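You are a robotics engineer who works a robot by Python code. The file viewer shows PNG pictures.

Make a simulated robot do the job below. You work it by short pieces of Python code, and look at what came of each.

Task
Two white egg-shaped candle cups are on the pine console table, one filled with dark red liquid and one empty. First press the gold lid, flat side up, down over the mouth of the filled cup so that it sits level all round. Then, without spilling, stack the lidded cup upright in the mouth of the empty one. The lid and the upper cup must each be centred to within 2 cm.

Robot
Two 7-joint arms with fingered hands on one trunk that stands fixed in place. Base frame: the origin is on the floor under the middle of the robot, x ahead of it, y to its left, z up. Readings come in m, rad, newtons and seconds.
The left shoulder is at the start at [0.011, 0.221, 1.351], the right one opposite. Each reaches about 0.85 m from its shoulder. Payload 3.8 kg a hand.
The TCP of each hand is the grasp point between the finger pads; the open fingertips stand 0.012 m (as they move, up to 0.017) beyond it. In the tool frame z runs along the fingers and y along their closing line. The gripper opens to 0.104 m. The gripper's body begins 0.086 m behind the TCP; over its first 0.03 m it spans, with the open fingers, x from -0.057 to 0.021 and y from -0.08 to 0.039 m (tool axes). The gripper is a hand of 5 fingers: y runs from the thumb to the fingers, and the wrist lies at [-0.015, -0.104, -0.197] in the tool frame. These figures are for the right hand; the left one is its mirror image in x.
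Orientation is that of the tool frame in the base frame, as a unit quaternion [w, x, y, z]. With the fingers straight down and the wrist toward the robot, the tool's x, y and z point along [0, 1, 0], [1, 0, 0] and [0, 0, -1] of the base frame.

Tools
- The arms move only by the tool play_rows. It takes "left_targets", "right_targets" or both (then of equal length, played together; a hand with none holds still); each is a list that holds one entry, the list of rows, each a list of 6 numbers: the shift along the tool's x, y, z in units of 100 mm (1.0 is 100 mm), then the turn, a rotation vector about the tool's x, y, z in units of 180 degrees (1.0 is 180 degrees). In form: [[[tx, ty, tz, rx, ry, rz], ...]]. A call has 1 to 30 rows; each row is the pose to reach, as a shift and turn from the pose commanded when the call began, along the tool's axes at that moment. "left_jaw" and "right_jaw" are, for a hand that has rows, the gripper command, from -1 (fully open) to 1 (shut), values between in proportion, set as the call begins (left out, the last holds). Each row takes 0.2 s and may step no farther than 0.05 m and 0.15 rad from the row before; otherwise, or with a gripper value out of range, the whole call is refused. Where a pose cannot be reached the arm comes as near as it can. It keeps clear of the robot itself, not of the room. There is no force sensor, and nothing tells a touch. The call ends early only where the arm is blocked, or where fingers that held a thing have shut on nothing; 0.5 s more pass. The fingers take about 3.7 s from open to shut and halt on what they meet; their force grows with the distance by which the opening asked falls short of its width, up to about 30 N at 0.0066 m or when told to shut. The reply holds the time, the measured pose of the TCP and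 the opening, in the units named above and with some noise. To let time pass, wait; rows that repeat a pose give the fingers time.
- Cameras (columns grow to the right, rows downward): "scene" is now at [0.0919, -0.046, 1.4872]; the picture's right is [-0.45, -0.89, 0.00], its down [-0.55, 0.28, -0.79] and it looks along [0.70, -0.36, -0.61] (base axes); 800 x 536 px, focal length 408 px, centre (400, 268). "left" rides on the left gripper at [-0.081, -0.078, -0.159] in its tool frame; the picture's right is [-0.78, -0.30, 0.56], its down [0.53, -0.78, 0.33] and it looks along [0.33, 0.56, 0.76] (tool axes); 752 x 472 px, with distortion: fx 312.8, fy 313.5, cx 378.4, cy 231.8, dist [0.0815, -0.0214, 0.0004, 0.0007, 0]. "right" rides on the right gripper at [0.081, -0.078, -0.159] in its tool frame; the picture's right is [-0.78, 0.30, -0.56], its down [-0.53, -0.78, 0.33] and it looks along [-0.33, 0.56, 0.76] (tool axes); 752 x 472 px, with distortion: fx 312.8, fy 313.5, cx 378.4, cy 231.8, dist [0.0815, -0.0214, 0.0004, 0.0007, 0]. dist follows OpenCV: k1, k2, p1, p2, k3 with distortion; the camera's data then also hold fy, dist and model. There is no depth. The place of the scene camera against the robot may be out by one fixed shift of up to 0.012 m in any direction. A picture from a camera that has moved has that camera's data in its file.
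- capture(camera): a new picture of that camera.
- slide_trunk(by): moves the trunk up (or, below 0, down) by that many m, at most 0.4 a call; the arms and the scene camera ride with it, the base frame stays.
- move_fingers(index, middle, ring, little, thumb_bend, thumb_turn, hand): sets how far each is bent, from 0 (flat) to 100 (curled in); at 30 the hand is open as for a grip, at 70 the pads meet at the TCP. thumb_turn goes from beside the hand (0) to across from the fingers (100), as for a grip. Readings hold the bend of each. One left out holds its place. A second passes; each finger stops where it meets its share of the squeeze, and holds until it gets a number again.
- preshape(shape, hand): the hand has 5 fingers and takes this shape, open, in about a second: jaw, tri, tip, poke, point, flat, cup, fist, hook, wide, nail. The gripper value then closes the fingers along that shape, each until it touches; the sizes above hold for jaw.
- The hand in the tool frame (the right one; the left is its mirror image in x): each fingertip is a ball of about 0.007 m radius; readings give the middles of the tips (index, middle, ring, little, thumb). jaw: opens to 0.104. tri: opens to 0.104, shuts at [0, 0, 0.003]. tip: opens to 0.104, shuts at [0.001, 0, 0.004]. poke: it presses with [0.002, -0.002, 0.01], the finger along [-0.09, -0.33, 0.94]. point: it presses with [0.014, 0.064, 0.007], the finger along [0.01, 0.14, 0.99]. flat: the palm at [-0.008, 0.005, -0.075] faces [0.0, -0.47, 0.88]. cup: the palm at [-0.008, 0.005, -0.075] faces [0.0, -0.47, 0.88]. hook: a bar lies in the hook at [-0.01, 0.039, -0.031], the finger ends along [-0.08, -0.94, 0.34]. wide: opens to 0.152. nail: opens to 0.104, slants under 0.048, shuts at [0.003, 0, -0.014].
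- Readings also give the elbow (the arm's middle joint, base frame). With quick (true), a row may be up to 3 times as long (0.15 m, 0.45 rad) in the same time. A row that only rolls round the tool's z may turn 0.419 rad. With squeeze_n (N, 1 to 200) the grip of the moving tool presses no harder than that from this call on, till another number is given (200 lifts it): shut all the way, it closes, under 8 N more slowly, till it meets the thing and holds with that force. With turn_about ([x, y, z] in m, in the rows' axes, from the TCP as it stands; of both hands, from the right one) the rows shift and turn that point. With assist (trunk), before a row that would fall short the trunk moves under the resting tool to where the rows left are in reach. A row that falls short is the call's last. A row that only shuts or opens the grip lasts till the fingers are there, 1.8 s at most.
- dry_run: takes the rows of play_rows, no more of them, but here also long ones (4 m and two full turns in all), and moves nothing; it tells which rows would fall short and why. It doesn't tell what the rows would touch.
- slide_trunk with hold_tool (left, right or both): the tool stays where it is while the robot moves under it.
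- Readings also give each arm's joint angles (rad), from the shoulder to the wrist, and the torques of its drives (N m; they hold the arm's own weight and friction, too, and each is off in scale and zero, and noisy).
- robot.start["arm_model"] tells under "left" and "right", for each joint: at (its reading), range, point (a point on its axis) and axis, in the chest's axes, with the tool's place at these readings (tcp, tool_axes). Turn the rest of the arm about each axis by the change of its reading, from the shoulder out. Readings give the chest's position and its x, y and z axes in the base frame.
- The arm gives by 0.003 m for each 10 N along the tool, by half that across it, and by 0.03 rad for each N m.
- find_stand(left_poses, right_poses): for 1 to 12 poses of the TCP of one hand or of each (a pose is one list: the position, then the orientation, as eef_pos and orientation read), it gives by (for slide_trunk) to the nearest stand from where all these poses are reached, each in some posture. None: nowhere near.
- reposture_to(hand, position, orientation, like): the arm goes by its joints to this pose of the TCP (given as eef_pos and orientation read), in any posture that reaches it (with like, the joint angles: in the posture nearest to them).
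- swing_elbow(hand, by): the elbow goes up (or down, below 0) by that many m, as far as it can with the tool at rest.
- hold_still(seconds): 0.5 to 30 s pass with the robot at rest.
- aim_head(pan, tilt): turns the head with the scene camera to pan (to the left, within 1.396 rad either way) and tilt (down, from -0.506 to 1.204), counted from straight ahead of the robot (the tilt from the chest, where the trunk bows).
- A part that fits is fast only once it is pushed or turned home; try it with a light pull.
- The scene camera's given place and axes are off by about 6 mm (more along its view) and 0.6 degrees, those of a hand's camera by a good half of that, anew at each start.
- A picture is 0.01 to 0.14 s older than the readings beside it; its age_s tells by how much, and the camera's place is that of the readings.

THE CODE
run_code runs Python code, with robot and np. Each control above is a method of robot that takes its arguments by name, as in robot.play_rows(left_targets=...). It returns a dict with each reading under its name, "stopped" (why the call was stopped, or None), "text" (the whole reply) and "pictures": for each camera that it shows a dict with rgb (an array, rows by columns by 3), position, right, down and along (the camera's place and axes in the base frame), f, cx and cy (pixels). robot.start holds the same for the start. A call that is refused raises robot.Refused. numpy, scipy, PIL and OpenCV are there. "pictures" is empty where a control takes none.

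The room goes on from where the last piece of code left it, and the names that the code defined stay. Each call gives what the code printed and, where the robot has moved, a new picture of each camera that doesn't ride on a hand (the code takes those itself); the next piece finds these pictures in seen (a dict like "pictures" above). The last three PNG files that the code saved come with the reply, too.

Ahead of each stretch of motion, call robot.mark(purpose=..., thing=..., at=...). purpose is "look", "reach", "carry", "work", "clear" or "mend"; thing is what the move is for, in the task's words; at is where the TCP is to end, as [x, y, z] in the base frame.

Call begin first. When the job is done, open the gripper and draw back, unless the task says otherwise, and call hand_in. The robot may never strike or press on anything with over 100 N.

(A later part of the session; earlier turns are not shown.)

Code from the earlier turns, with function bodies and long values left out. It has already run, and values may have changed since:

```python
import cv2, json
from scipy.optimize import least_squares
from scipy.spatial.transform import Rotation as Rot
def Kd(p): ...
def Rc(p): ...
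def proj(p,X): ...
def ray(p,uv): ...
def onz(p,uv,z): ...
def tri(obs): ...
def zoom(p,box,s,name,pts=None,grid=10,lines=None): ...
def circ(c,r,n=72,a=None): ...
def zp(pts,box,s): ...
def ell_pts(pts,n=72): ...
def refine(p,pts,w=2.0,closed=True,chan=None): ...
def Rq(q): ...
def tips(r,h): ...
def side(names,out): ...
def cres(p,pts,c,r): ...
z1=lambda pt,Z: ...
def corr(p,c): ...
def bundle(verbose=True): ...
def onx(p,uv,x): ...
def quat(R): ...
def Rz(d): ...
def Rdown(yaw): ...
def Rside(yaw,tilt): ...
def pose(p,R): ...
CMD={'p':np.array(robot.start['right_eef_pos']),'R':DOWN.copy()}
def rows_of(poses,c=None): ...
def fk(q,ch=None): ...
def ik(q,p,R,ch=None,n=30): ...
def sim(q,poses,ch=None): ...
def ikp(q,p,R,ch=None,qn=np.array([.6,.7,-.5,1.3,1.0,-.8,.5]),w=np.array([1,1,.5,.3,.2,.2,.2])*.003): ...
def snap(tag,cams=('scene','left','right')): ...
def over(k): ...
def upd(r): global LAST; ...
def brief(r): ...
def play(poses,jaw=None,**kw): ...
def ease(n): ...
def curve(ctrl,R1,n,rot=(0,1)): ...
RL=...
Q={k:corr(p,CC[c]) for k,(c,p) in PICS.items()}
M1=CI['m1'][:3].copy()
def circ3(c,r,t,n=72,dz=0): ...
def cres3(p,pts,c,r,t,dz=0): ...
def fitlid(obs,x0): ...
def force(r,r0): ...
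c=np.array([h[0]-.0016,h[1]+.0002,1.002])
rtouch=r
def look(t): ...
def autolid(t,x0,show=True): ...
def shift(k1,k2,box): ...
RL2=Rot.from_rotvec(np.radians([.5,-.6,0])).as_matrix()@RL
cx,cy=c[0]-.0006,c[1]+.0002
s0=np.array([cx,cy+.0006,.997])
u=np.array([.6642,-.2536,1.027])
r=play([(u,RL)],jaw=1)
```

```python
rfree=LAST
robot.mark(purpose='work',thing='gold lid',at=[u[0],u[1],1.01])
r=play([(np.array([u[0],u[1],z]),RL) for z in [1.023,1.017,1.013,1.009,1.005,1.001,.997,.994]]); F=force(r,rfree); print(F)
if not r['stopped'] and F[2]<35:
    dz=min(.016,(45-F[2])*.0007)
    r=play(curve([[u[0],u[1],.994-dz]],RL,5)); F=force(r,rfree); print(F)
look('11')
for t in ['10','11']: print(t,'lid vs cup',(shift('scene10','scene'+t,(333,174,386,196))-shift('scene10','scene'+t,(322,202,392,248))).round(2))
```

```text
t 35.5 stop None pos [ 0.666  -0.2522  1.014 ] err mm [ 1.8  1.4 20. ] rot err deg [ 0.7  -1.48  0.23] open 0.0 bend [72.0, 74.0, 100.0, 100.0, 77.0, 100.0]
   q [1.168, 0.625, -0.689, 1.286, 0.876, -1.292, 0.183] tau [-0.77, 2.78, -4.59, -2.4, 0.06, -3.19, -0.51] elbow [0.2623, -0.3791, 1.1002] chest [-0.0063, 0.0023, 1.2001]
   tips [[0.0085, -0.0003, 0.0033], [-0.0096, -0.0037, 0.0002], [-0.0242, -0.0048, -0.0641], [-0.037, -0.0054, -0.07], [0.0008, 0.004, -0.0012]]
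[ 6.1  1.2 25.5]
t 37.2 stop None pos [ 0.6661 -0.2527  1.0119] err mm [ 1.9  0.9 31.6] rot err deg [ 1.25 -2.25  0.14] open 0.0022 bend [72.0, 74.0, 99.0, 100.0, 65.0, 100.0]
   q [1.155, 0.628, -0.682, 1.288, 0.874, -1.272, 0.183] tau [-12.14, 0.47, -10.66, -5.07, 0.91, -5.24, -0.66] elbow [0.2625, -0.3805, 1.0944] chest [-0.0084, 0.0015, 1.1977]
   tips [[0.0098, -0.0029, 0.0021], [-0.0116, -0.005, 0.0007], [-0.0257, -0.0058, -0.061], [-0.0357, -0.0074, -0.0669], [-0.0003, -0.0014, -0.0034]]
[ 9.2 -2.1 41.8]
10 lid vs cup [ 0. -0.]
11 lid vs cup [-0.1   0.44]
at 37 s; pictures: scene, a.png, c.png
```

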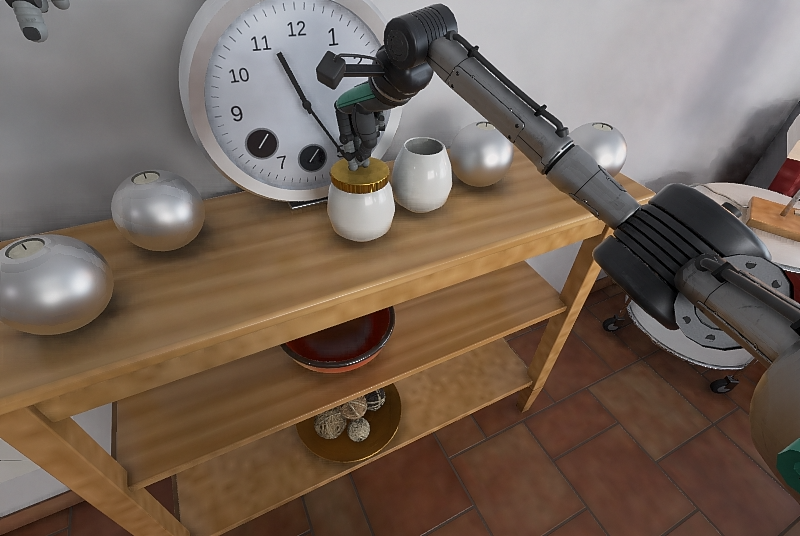

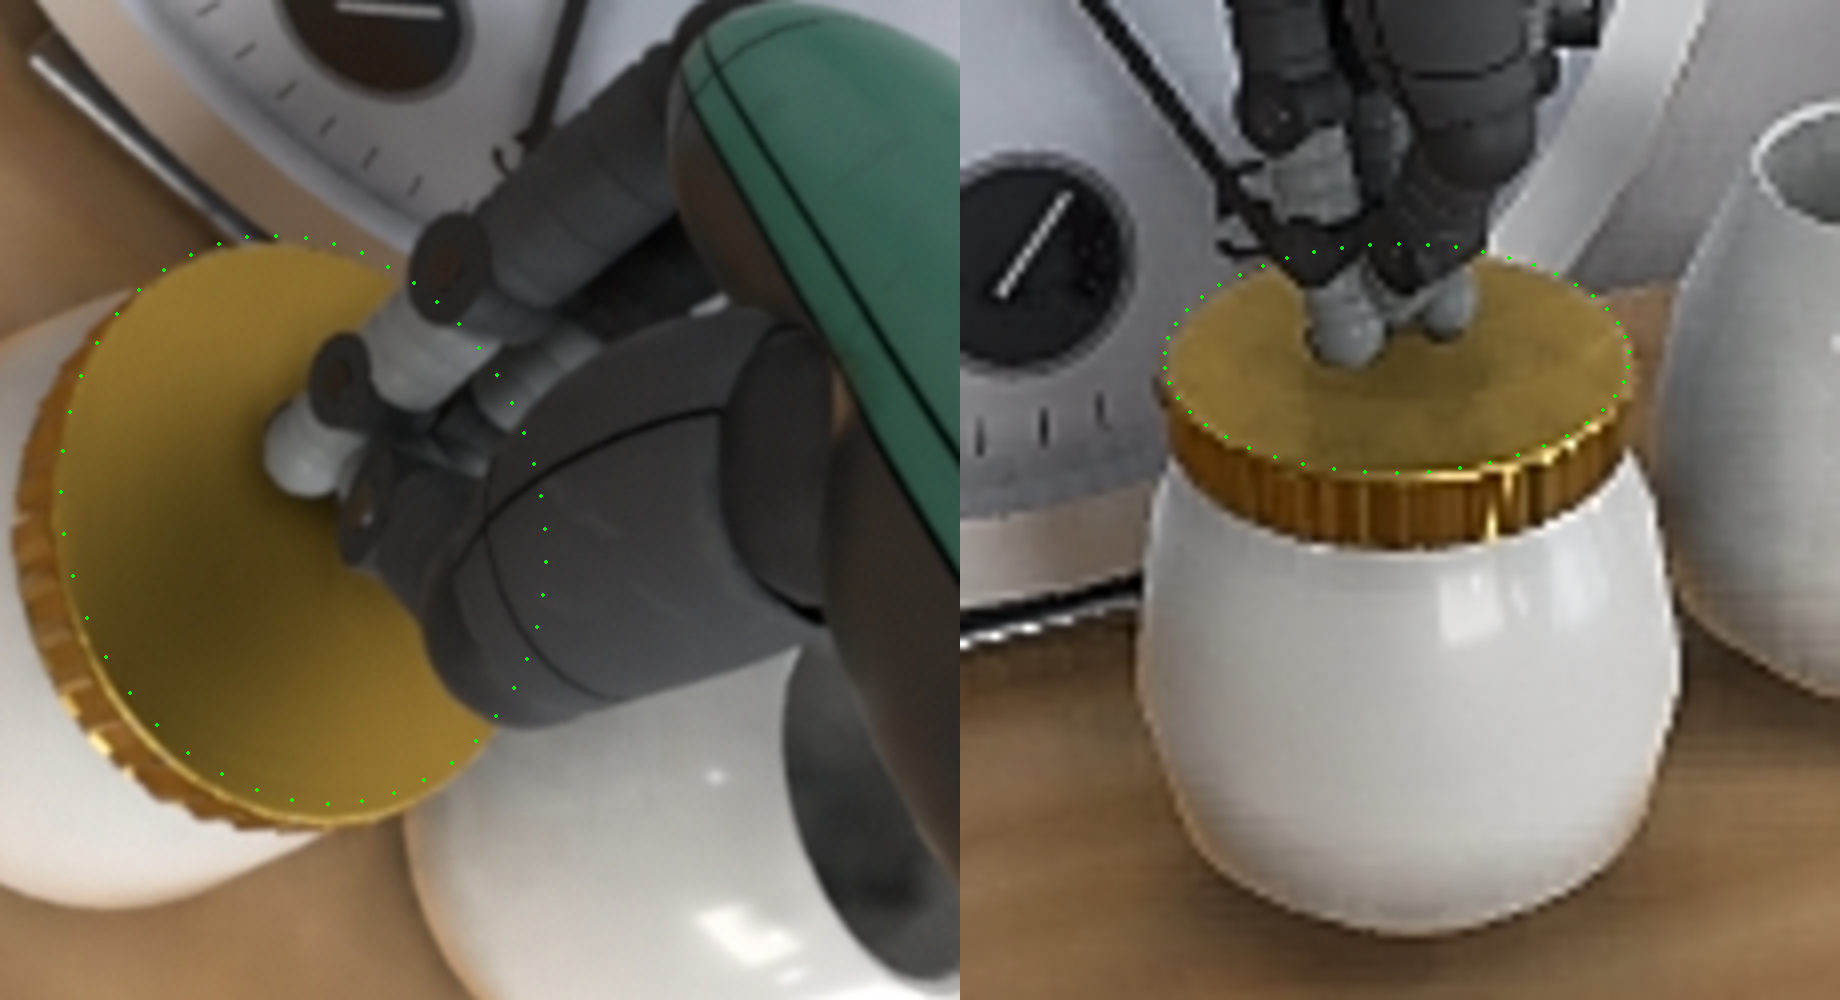

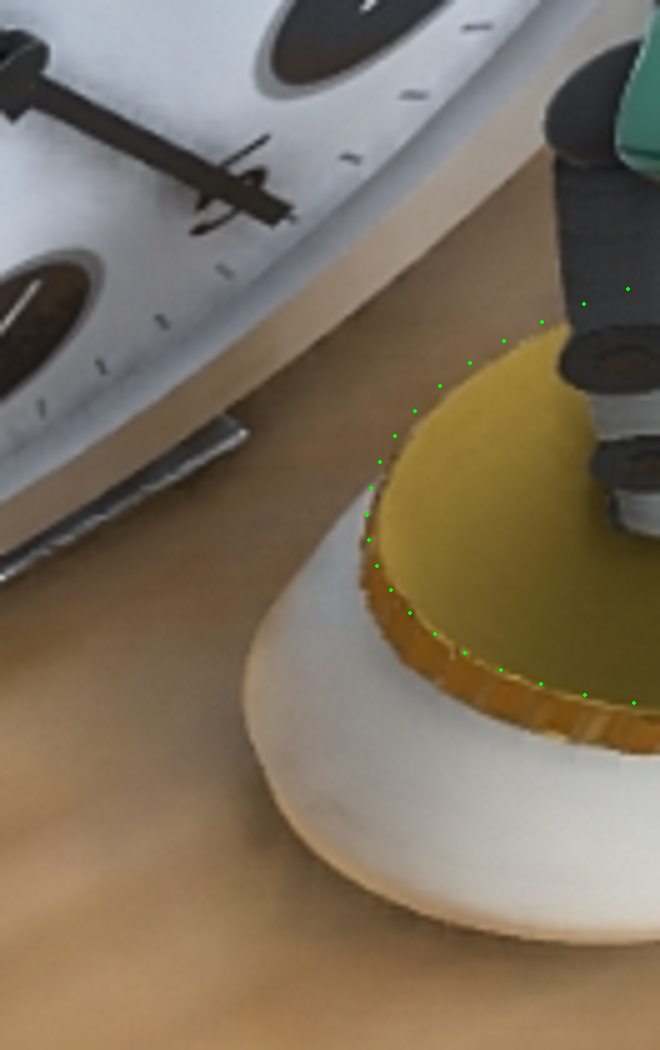

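```python
robot.mark(purpose='reach',thing='gold lid',at=[.662,-.2536,.9995])
u2=np.array([.6628,-.2536,1.026])
r=play([(np.array([u[0],u[1],z]),RL) for z in [.984,.992,1.002,1.012,1.021]]+[(u2,RL)])
r=play([(u2,RL)],jaw=-1)
look('12'); xl=autolid('12',np.r_[.6635,-.254,1.001,0,0])
for t in ['11','12']: print(t,'lid vs cup',(shift('scene10','scene'+t,(333,174,386,196))-shift('scene10','scene'+t,(322,202,392,248))).round(2),'cup vs clock',(shift('scene4','scene'+t,(322,202,392,248))-shift('scene4','scene'+t,(240,122,328,180))).round(2))
```

```text
t 38.9 stop None pos [ 0.6624 -0.2533  1.0246] err mm [-0.4  0.3 -1.4] rot err deg [ 0.18 -0.15 -0.02] open 0.0 bend [69.0, 70.0, 96.0, 97.0, 66.0, 100.0]
   q [1.21, 0.634, -0.712, 1.292, 0.894, -1.34, 0.195] tau [16.93, 1.98, 4.45, 3.33, -0.08, 0.67, -0.13] elbow [0.2699, -0.3771, 1.1094] chest [-0.0035, -0.0009, 1.1987]
   tips [[0.0118, 0.0025, 0.0039], [-0.0089, 0.0048, 0.006], [-0.025, -0.0071, -0.0571], [-0.036, -0.0085, -0.0625], [-0.0015, -0.0056, -0.001]]
t 40.7 stop None pos [ 0.664  -0.2534  1.0252] err mm [ 1.2  0.2 -0.8] rot err deg [ 0.16  0.01 -0.02] open 0.0985 bend [30.0, 30.0, 95.0, 96.0, 33.0, 97.0]
   q [1.21, 0.634, -0.712, 1.29, 0.894, -1.34, 0.195] tau [16.57, 2.49, 4.57, 3.37, -0.08, 0.73, -0.06] elbow [0.2699, -0.3771, 1.1094] chest [-0.0032, -0.001, 1.1988]
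   tips [[0.0092, 0.0576, 0.0031], [-0.0089, 0.058, 0.0046], [-0.0244, -0.0073, -0.055], [-0.0358, -0.0082, -0.0619], [-0.0005, -0.0605, 0.0016]]
centre [ 0.6625 -0.253   1.0016] tilt deg [0.28 0.45] rms 0.73
centre [ 0.6622 -0.2528  1.0017] tilt deg [0.16 0.39] rms 0.72
11 lid vs cup [-0.1   0.44] cup vs clock [-0.46 -0.52]
12 lid vs cup [-0.04  0.14] cup vs clock [0.08 0.39]
at 41 s; pictures: scene, a.png, c.png
```

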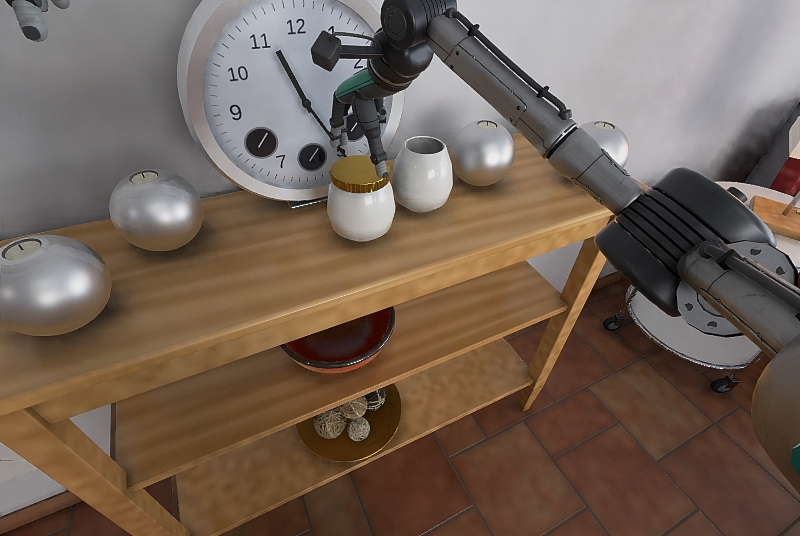

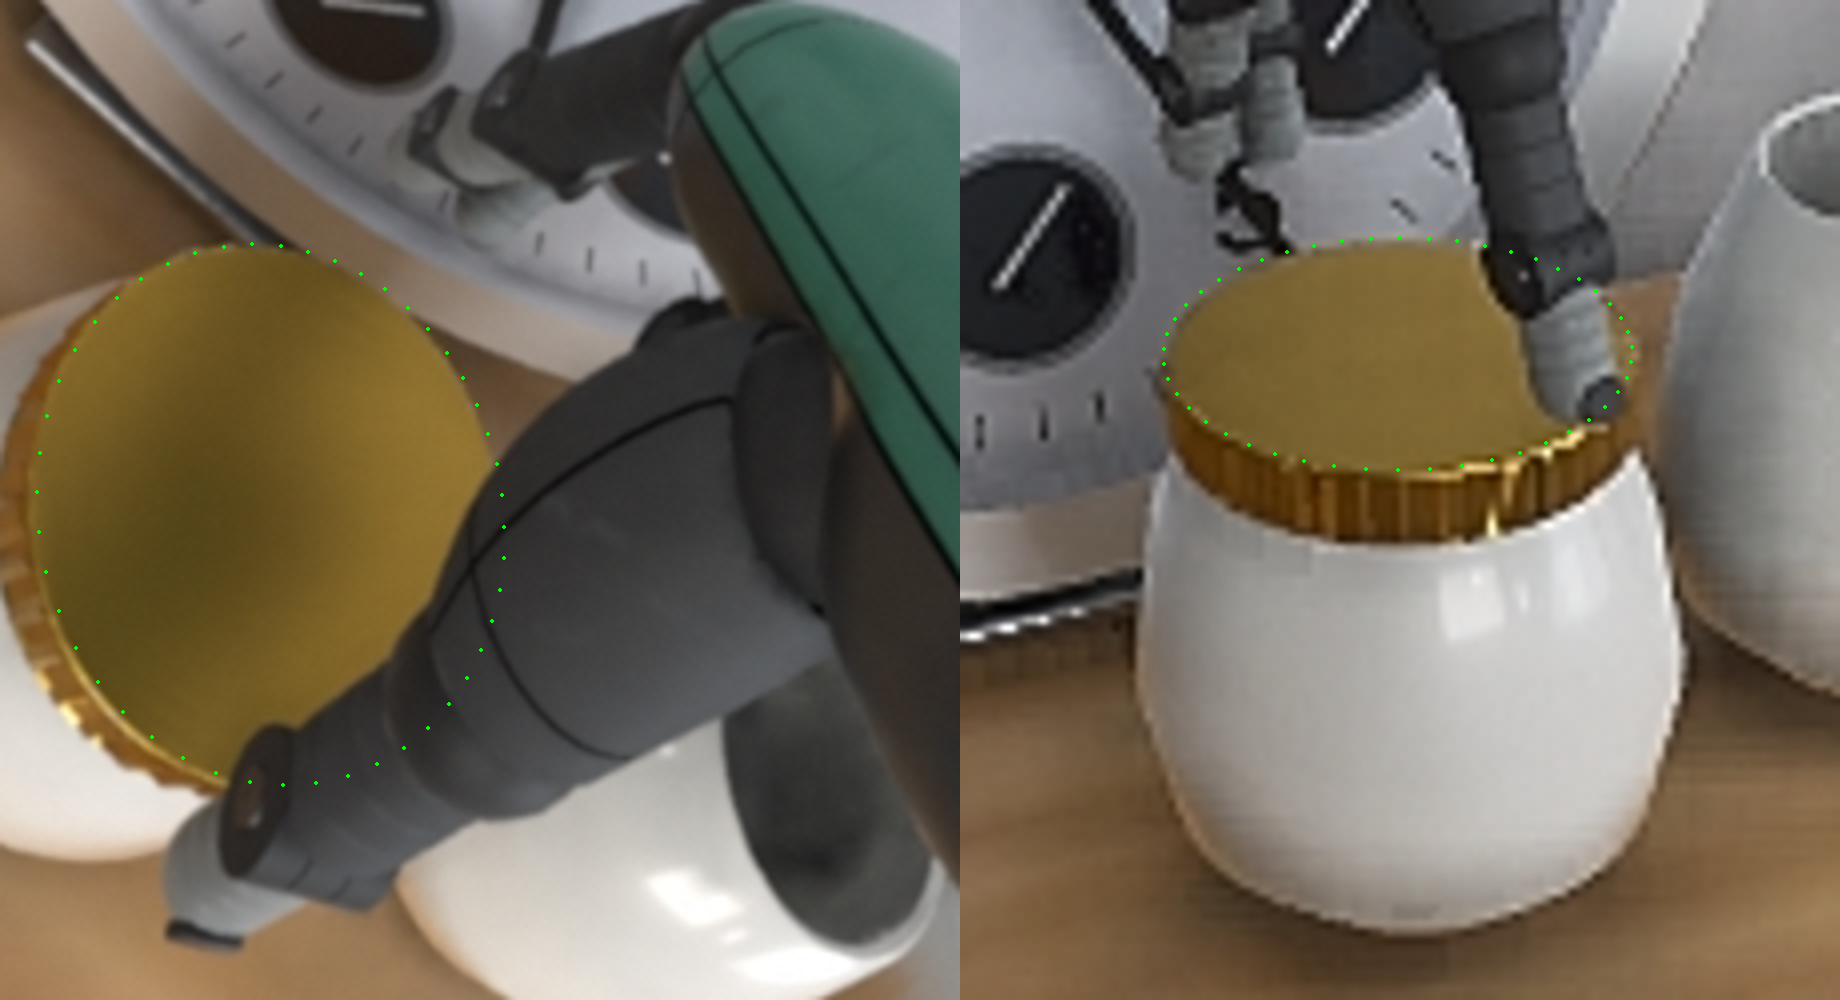

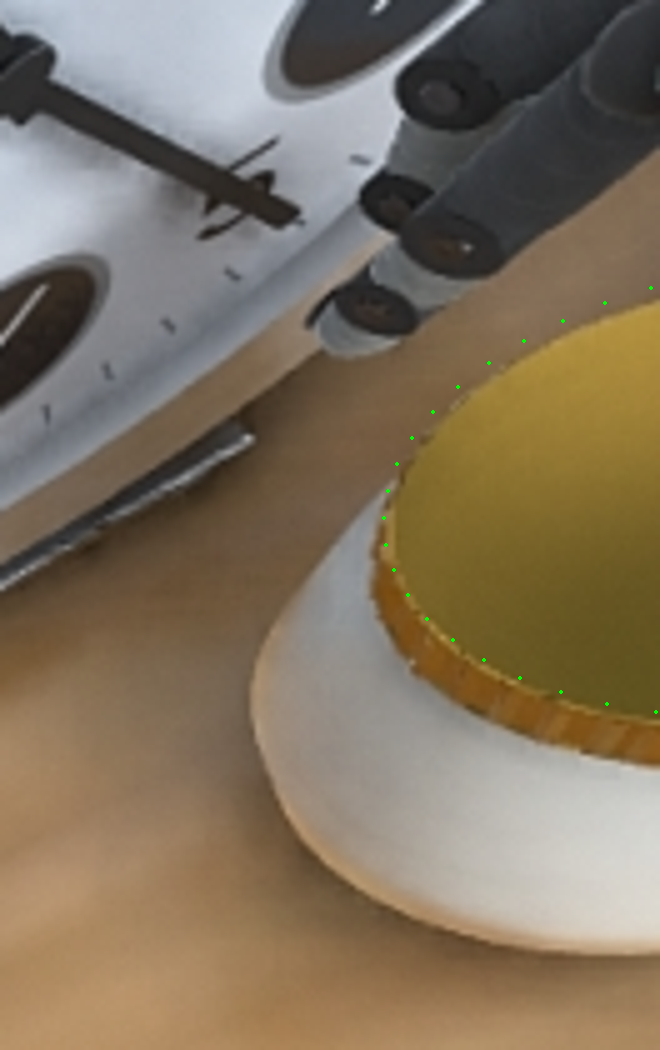

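```python
g2=np.array([.6608,-.2536,.9995])
robot.mark(purpose='reach',thing='gold lid',at=g2.tolist())
r=play(curve([[g2[0],g2[1],1.015],g2],RL,4),jaw=-1); rfree=r
r=play([(g2,RL)],jaw=1,squeeze_n=10); print(force(r,rfree)); snap('13',('scene',))
robot.mark(purpose='work',thing='gold lid',at=(g2+[0,0,.003]).tolist())
r=play(curve([g2+[0,0,.003]],RL,3)); print(force(r,rfree))
look('14')
for t in ['13','14']: print(t,'lid vs cup',(shift('scene12','scene'+t,(333,174,366,196))-shift('scene12','scene'+t,(322,202,392,248))).round(2),'cup vs clock',(shift('scene12','scene'+t,(322,202,392,248))-shift('scene12','scene'+t,(240,122,328,180))).round(2))
```

```text
t 42.1 stop None pos [ 0.6601 -0.2518  0.997 ] err mm [-0.7  1.8 -2.5] rot err deg [0.16 0.01 0.14] open 0.0985 bend [30.0, 30.0, 95.0, 96.0, 33.0, 97.0]
   q [1.152, 0.644, -0.716, 1.312, 0.88, -1.295, 0.206] tau [16.6, 2.83, 4.76, 3.58, -0.06, 0.75, -0.07] elbow [0.2598, -0.3805, 1.0945] chest [-0.0032, -0.001, 1.1988]
   tips [[0.0092, 0.0576, 0.0031], [-0.0089, 0.058, 0.0046], [-0.0244, -0.0073, -0.055], [-0.0358, -0.0082, -0.0619], [-0.0005, -0.0605, 0.0016]]
t 43.6 stop None pos [ 0.6601 -0.2519  0.9972] err mm [-0.7  1.7 -2.3] rot err deg [ 0.16  0.01 -0.02] open 0.0858 bend [37.0, 37.0, 98.0, 100.0, 37.0, 98.0]
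   q [1.152, 0.644, -0.714, 1.312, 0.88, -1.295, 0.206] tau [16.55, 2.6, 4.74, 3.66, -0.07, 0.74, -0.09] elbow [0.2598, -0.3805, 1.0945] chest [-0.0032, -0.001, 1.1988]
   tips [[0.0094, 0.0504, 0.0038], [-0.0091, 0.0511, 0.0045], [-0.0251, -0.0074, -0.0602], [-0.036, -0.008, -0.067], [0.0003, -0.0474, 0.0027]]
[-0.1 -0.3  0.1]
t 44.5 stop None pos [ 0.6609 -0.2533  1.0022] err mm [ 0.1  0.3 -0.3] rot err deg [ 0.16  0.01 -0.02] open 0.0857 bend [37.0, 37.0, 100.0, 100.0, 37.0, 98.0]
   q [1.157, 0.642, -0.714, 1.309, 0.881, -1.3, 0.204] tau [16.37, 2.4, 4.63, 3.66, -0.1, 0.74, -0.05] elbow [0.2627, -0.3779, 1.0978] chest [-0.0032, -0.001, 1.1988]
   tips [[0.0094, 0.0504, 0.0038], [-0.0091, 0.0511, 0.0045], [-0.0251, -0.005, -0.0646], [-0.0368, -0.0059, -0.0702], [0.0003, -0.0474, 0.0027]]
[-0.3 -0.6  0.4]
13 lid vs cup [-0.2  -1.46] cup vs clock [0.01 0.02]
14 lid vs cup [-0.24 -3.37] cup vs clock [-0.01  0.02]
at 45 s; pictures: scene, a.png, c.png
```

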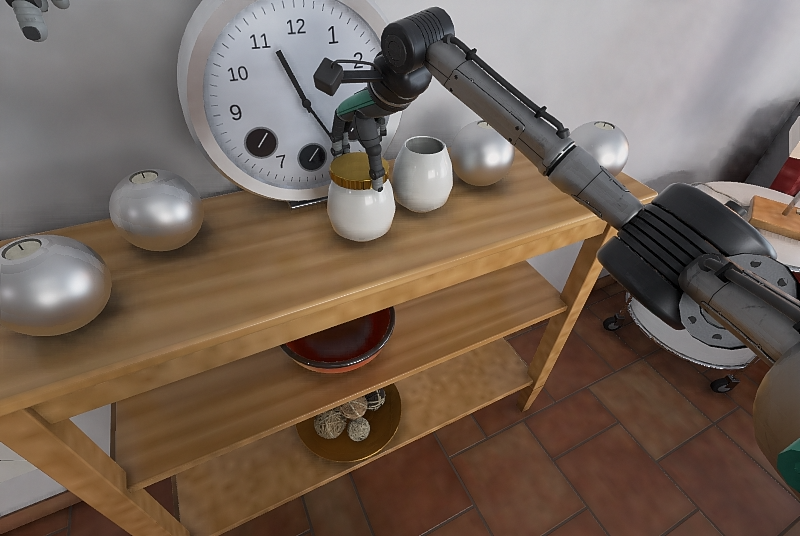

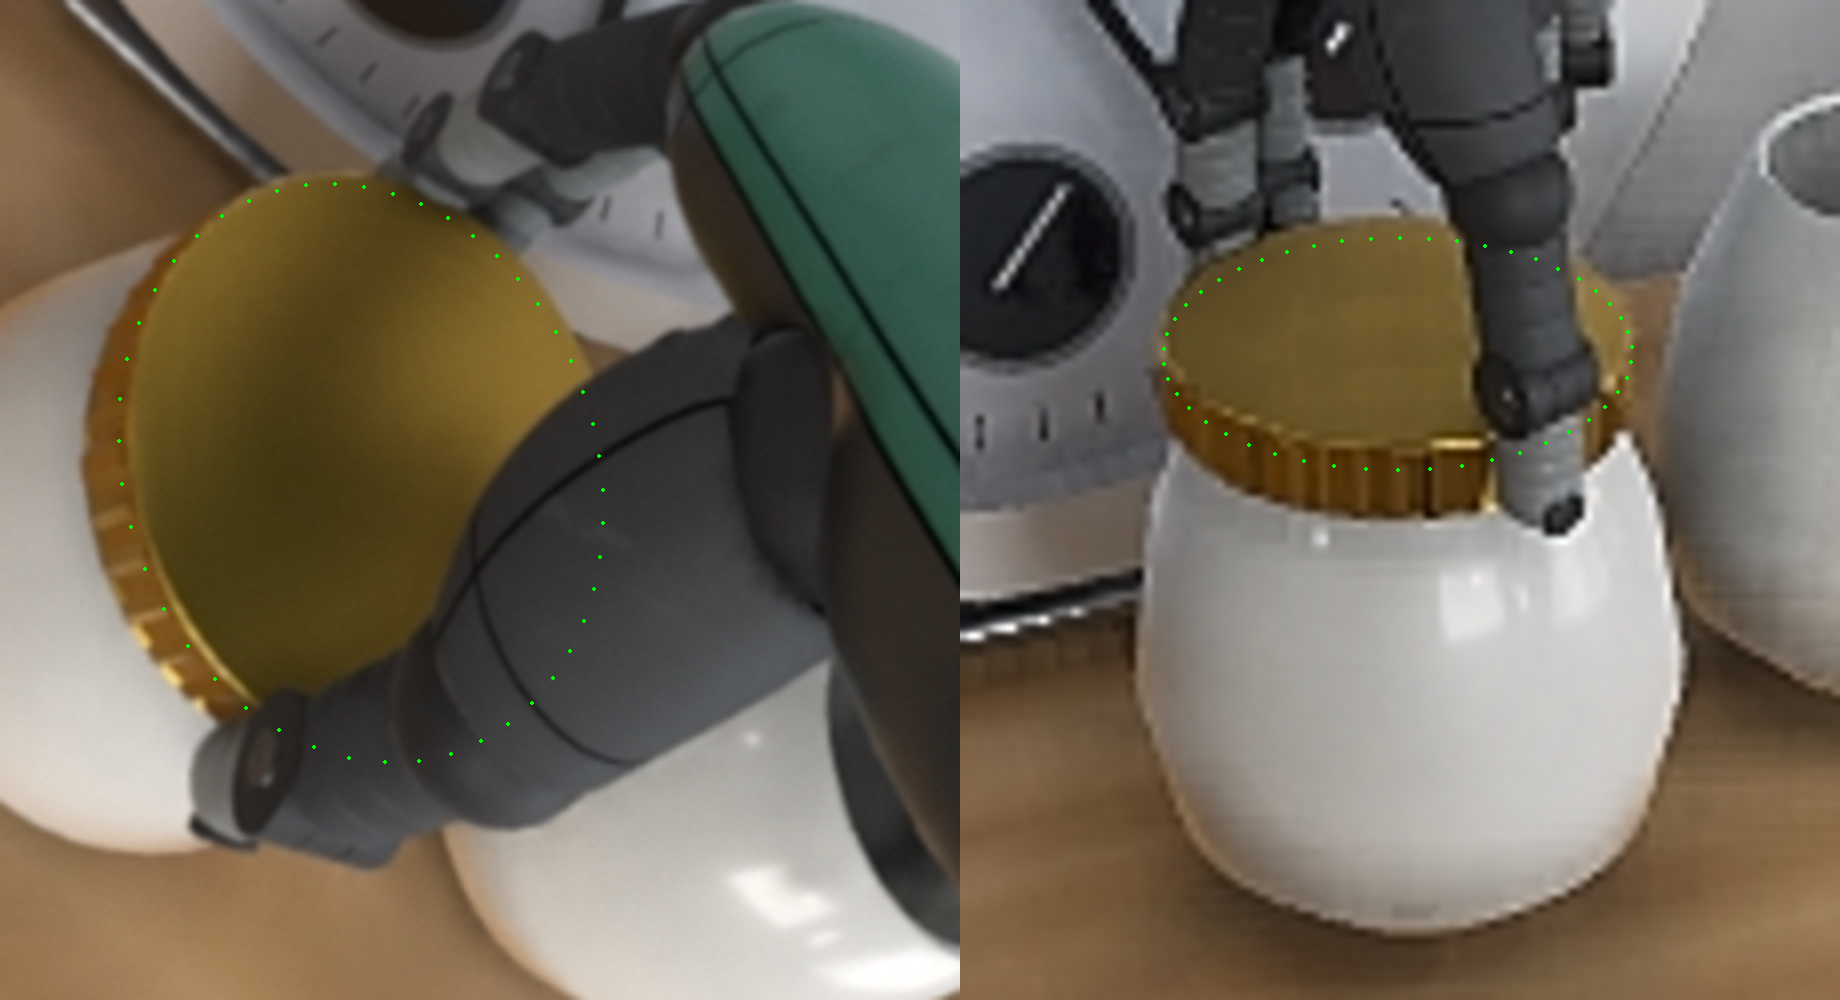

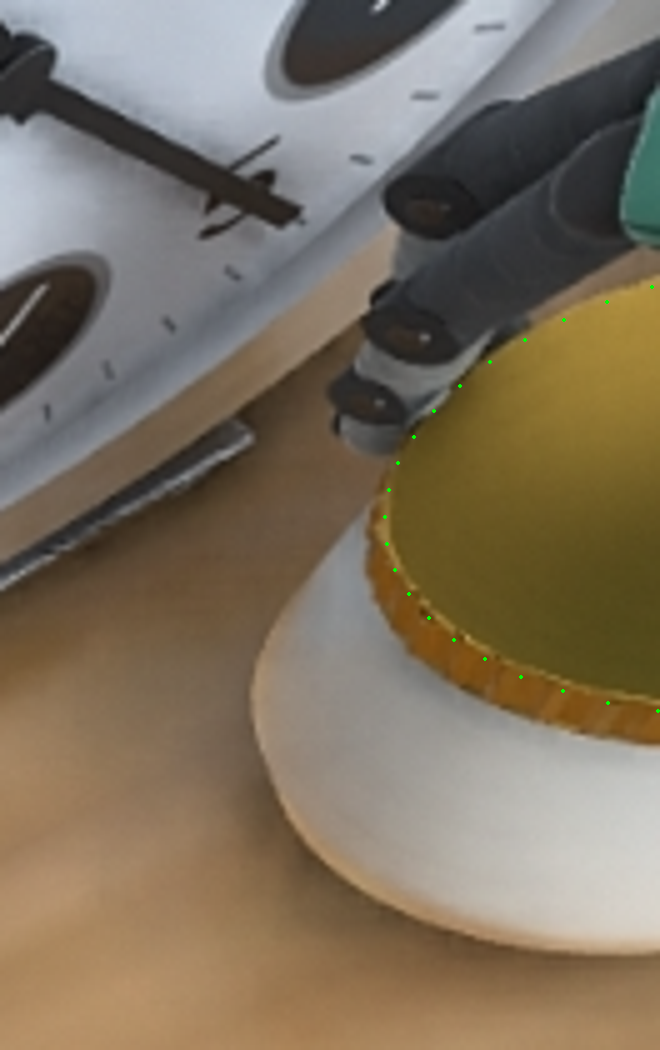

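```python
g3=np.array([.6605,-.2536,1.024])
robot.mark(purpose='work',thing='gold lid',at=g3.tolist())
r=play(curve([g3],RL,4),jaw=1,squeeze_n=25); rfree=r
snap('15'); xl=autolid('15',np.r_[.663,-.2535,1.0288,0,0])
# cup centre from the front edge of its mouth and the silhouettes
a=np.radians(np.linspace(105,175,15))
e=refine(Q['scene15'],proj(Q['scene15'],circ(M1-[.0013,0,0],.0321,a=a)),1.2)[1:-1]
print(least_squares(lambda x:cres(Q['scene15'],e,np.r_[x,M1[2]],.0321),M1[:2]).x)
print('left cup shift',(shift('left4','left15',(660,195,750,238))-shift('left4','left15',(580,90,670,150))).round(2), proj(Q['left15'],[.663,-.2538,.92])-proj(Q['left15'],[.6643,-.2538,.92]))
zoom(Q['scene15'],(305,125,415,250),8,'a.png',np.vstack([e,proj(Q['scene15'],circ3(xl[:3],.0446,xl[3:]))]),0)
```

```text
t 45.7 stop None pos [ 0.6603 -0.2523  1.0227] err mm [-0.2  1.3 -1.3] rot err deg [ 0.16  0.01 -0.02] open 0.0843 bend [38.0, 37.0, 100.0, 100.0, 37.0, 99.0]
   q [1.197, 0.635, -0.705, 1.306, 0.89, -1.344, 0.201] tau [16.11, 2.9, 4.79, 3.4, -0.02, 0.79, -0.11] elbow [0.2677, -0.3745, 1.1027] chest [-0.0032, -0.0009, 1.1988]
   tips [[0.0106, 0.0489, 0.0043], [-0.0093, 0.0497, 0.0041], [-0.0251, -0.005, -0.0646], [-0.0368, -0.0059, -0.0702], [-0.0002, -0.0477, 0.0035]]
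centre [ 0.6621 -0.2543  1.0301] tilt deg [-0.75 -1.04] rms 0.99
centre [ 0.6625 -0.2548  1.0301] tilt deg [-1.14 -0.71] rms 0.74
[ 0.66389425 -0.25343606]
left cup shift [0.62 0.91] [[1.16987089 0.83798204]]
at 46 s; pictures: scene, a.png
```

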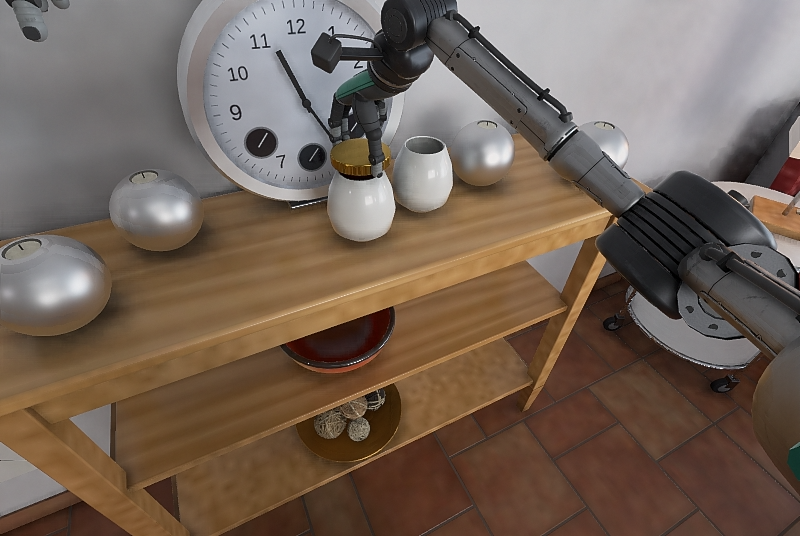

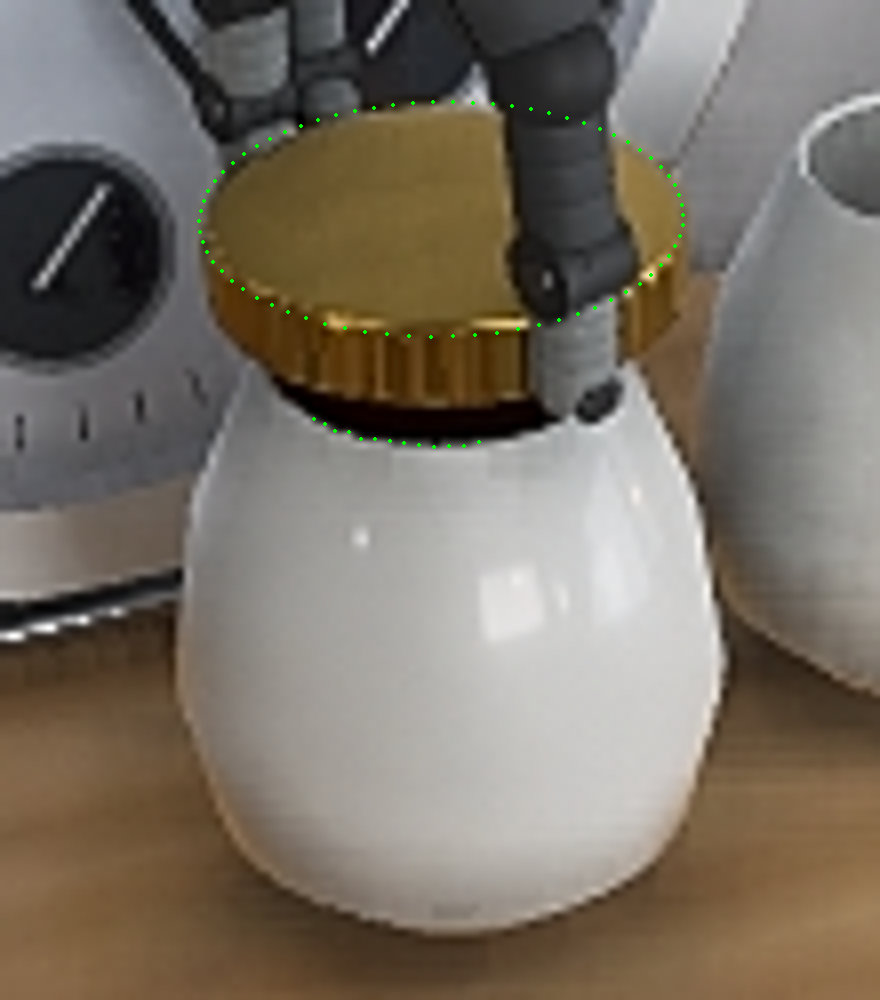

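```python
cx,cy=.661,-.2534
robot.mark(purpose='work',thing='gold lid',at=[cx,cy,.994])
r=play([(np.array([cx,cy,z]),RL) for z in [1.02,1.012,1.004,.999,.996,.993,.989,.985,.982,.981]]); print(force(r,rfree))
robot.mark(purpose='clear',thing='gold lid',at=[cx,cy,.994])
r=play(curve([[cx,cy,.992]],RL,3)); print(force(r,rfree))
r=play([(CMD['p'],RL)],jaw=-1)
look('16'); xl=autolid('16',np.r_[.663,-.2535,1.0015,0,0])
print('lid vs cup',(shift('scene12','scene16',(333,174,366,196))-shift('scene12','scene16',(322,202,392,248))).round(2))
```

```text
t 47.9 stop None pos [ 0.6614 -0.2522  0.9951] err mm [ 0.4  1.2 14.1] rot err deg [ 0.44 -1.26  0.14] open 0.0833 bend [38.0, 37.0, 100.0, 100.0, 40.0, 98.0]
   q [1.131, 0.641, -0.703, 1.314, 0.869, -1.269, 0.202] tau [3.53, 3.39, -1.67, -1.26, -0.13, -1.35, -0.32] elbow [0.2577, -0.3802, 1.093] chest [-0.0065, 0.0024, 1.1999]
   tips [[0.009, 0.0482, 0.0043], [-0.0093, 0.0497, 0.0041], [-0.0251, -0.005, -0.0646], [-0.0368, -0.0059, -0.0702], [0.0007, -0.0469, 0.003]]
[ 0.8  1.1 19.3]
t 48.9 stop None pos [ 0.6619 -0.2518  0.9958] err mm [0.9 1.6 3.8] rot err deg [ 0.23 -0.79  0.14] open 0.0834 bend [38.0, 37.0, 100.0, 100.0, 40.0, 98.0]
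   q [1.136, 0.641, -0.703, 1.314, 0.871, -1.281, 0.202] tau [12.42, 3.31, 2.61, 1.26, -0.45, -0.01, -0.25] elbow [0.2601, -0.3816, 1.0943] chest [-0.0049, 0.0003, 1.1987]
   tips [[0.0094, 0.0474, 0.0038], [-0.0093, 0.0497, 0.0041], [-0.0251, -0.005, -0.0646], [-0.0368, -0.0059, -0.0702], [0.0007, -0.0469, 0.003]]
[-1.4  1.1  6.6]
t 51.5 stop None pos [ 0.662  -0.2536  0.991 ] err mm [ 1.  -0.2 -1. ] rot err deg [0.   0.   0.14] open 0.0957 bend [30.0, 30.0, 95.0, 96.0, 35.0, 97.0]
   q [1.134, 0.639, -0.707, 1.306, 0.871, -1.285, 0.199] tau [16.28, 2.66, 4.65, 3.54, -0.07, 0.73, -0.1] elbow [0.2582, -0.3805, 1.0914] chest [-0.003, -0.0009, 1.1989]
   tips [[0.0091, 0.0586, 0.0033], [-0.0089, 0.0586, 0.0041], [-0.0243, -0.0068, -0.0553], [-0.0354, -0.0088, -0.0626], [0.0005, -0.0601, 0.0005]]
centre [ 0.6635 -0.2552  1.0015] tilt deg [-1.44  0.37] rms 0.97
centre [ 0.6638 -0.256   1.0008] tilt deg [-1.13  0.02] rms 0.62
lid vs cup [ 1.13 -0.44]
at 53 s; pictures: scene, a.png, c.png
```

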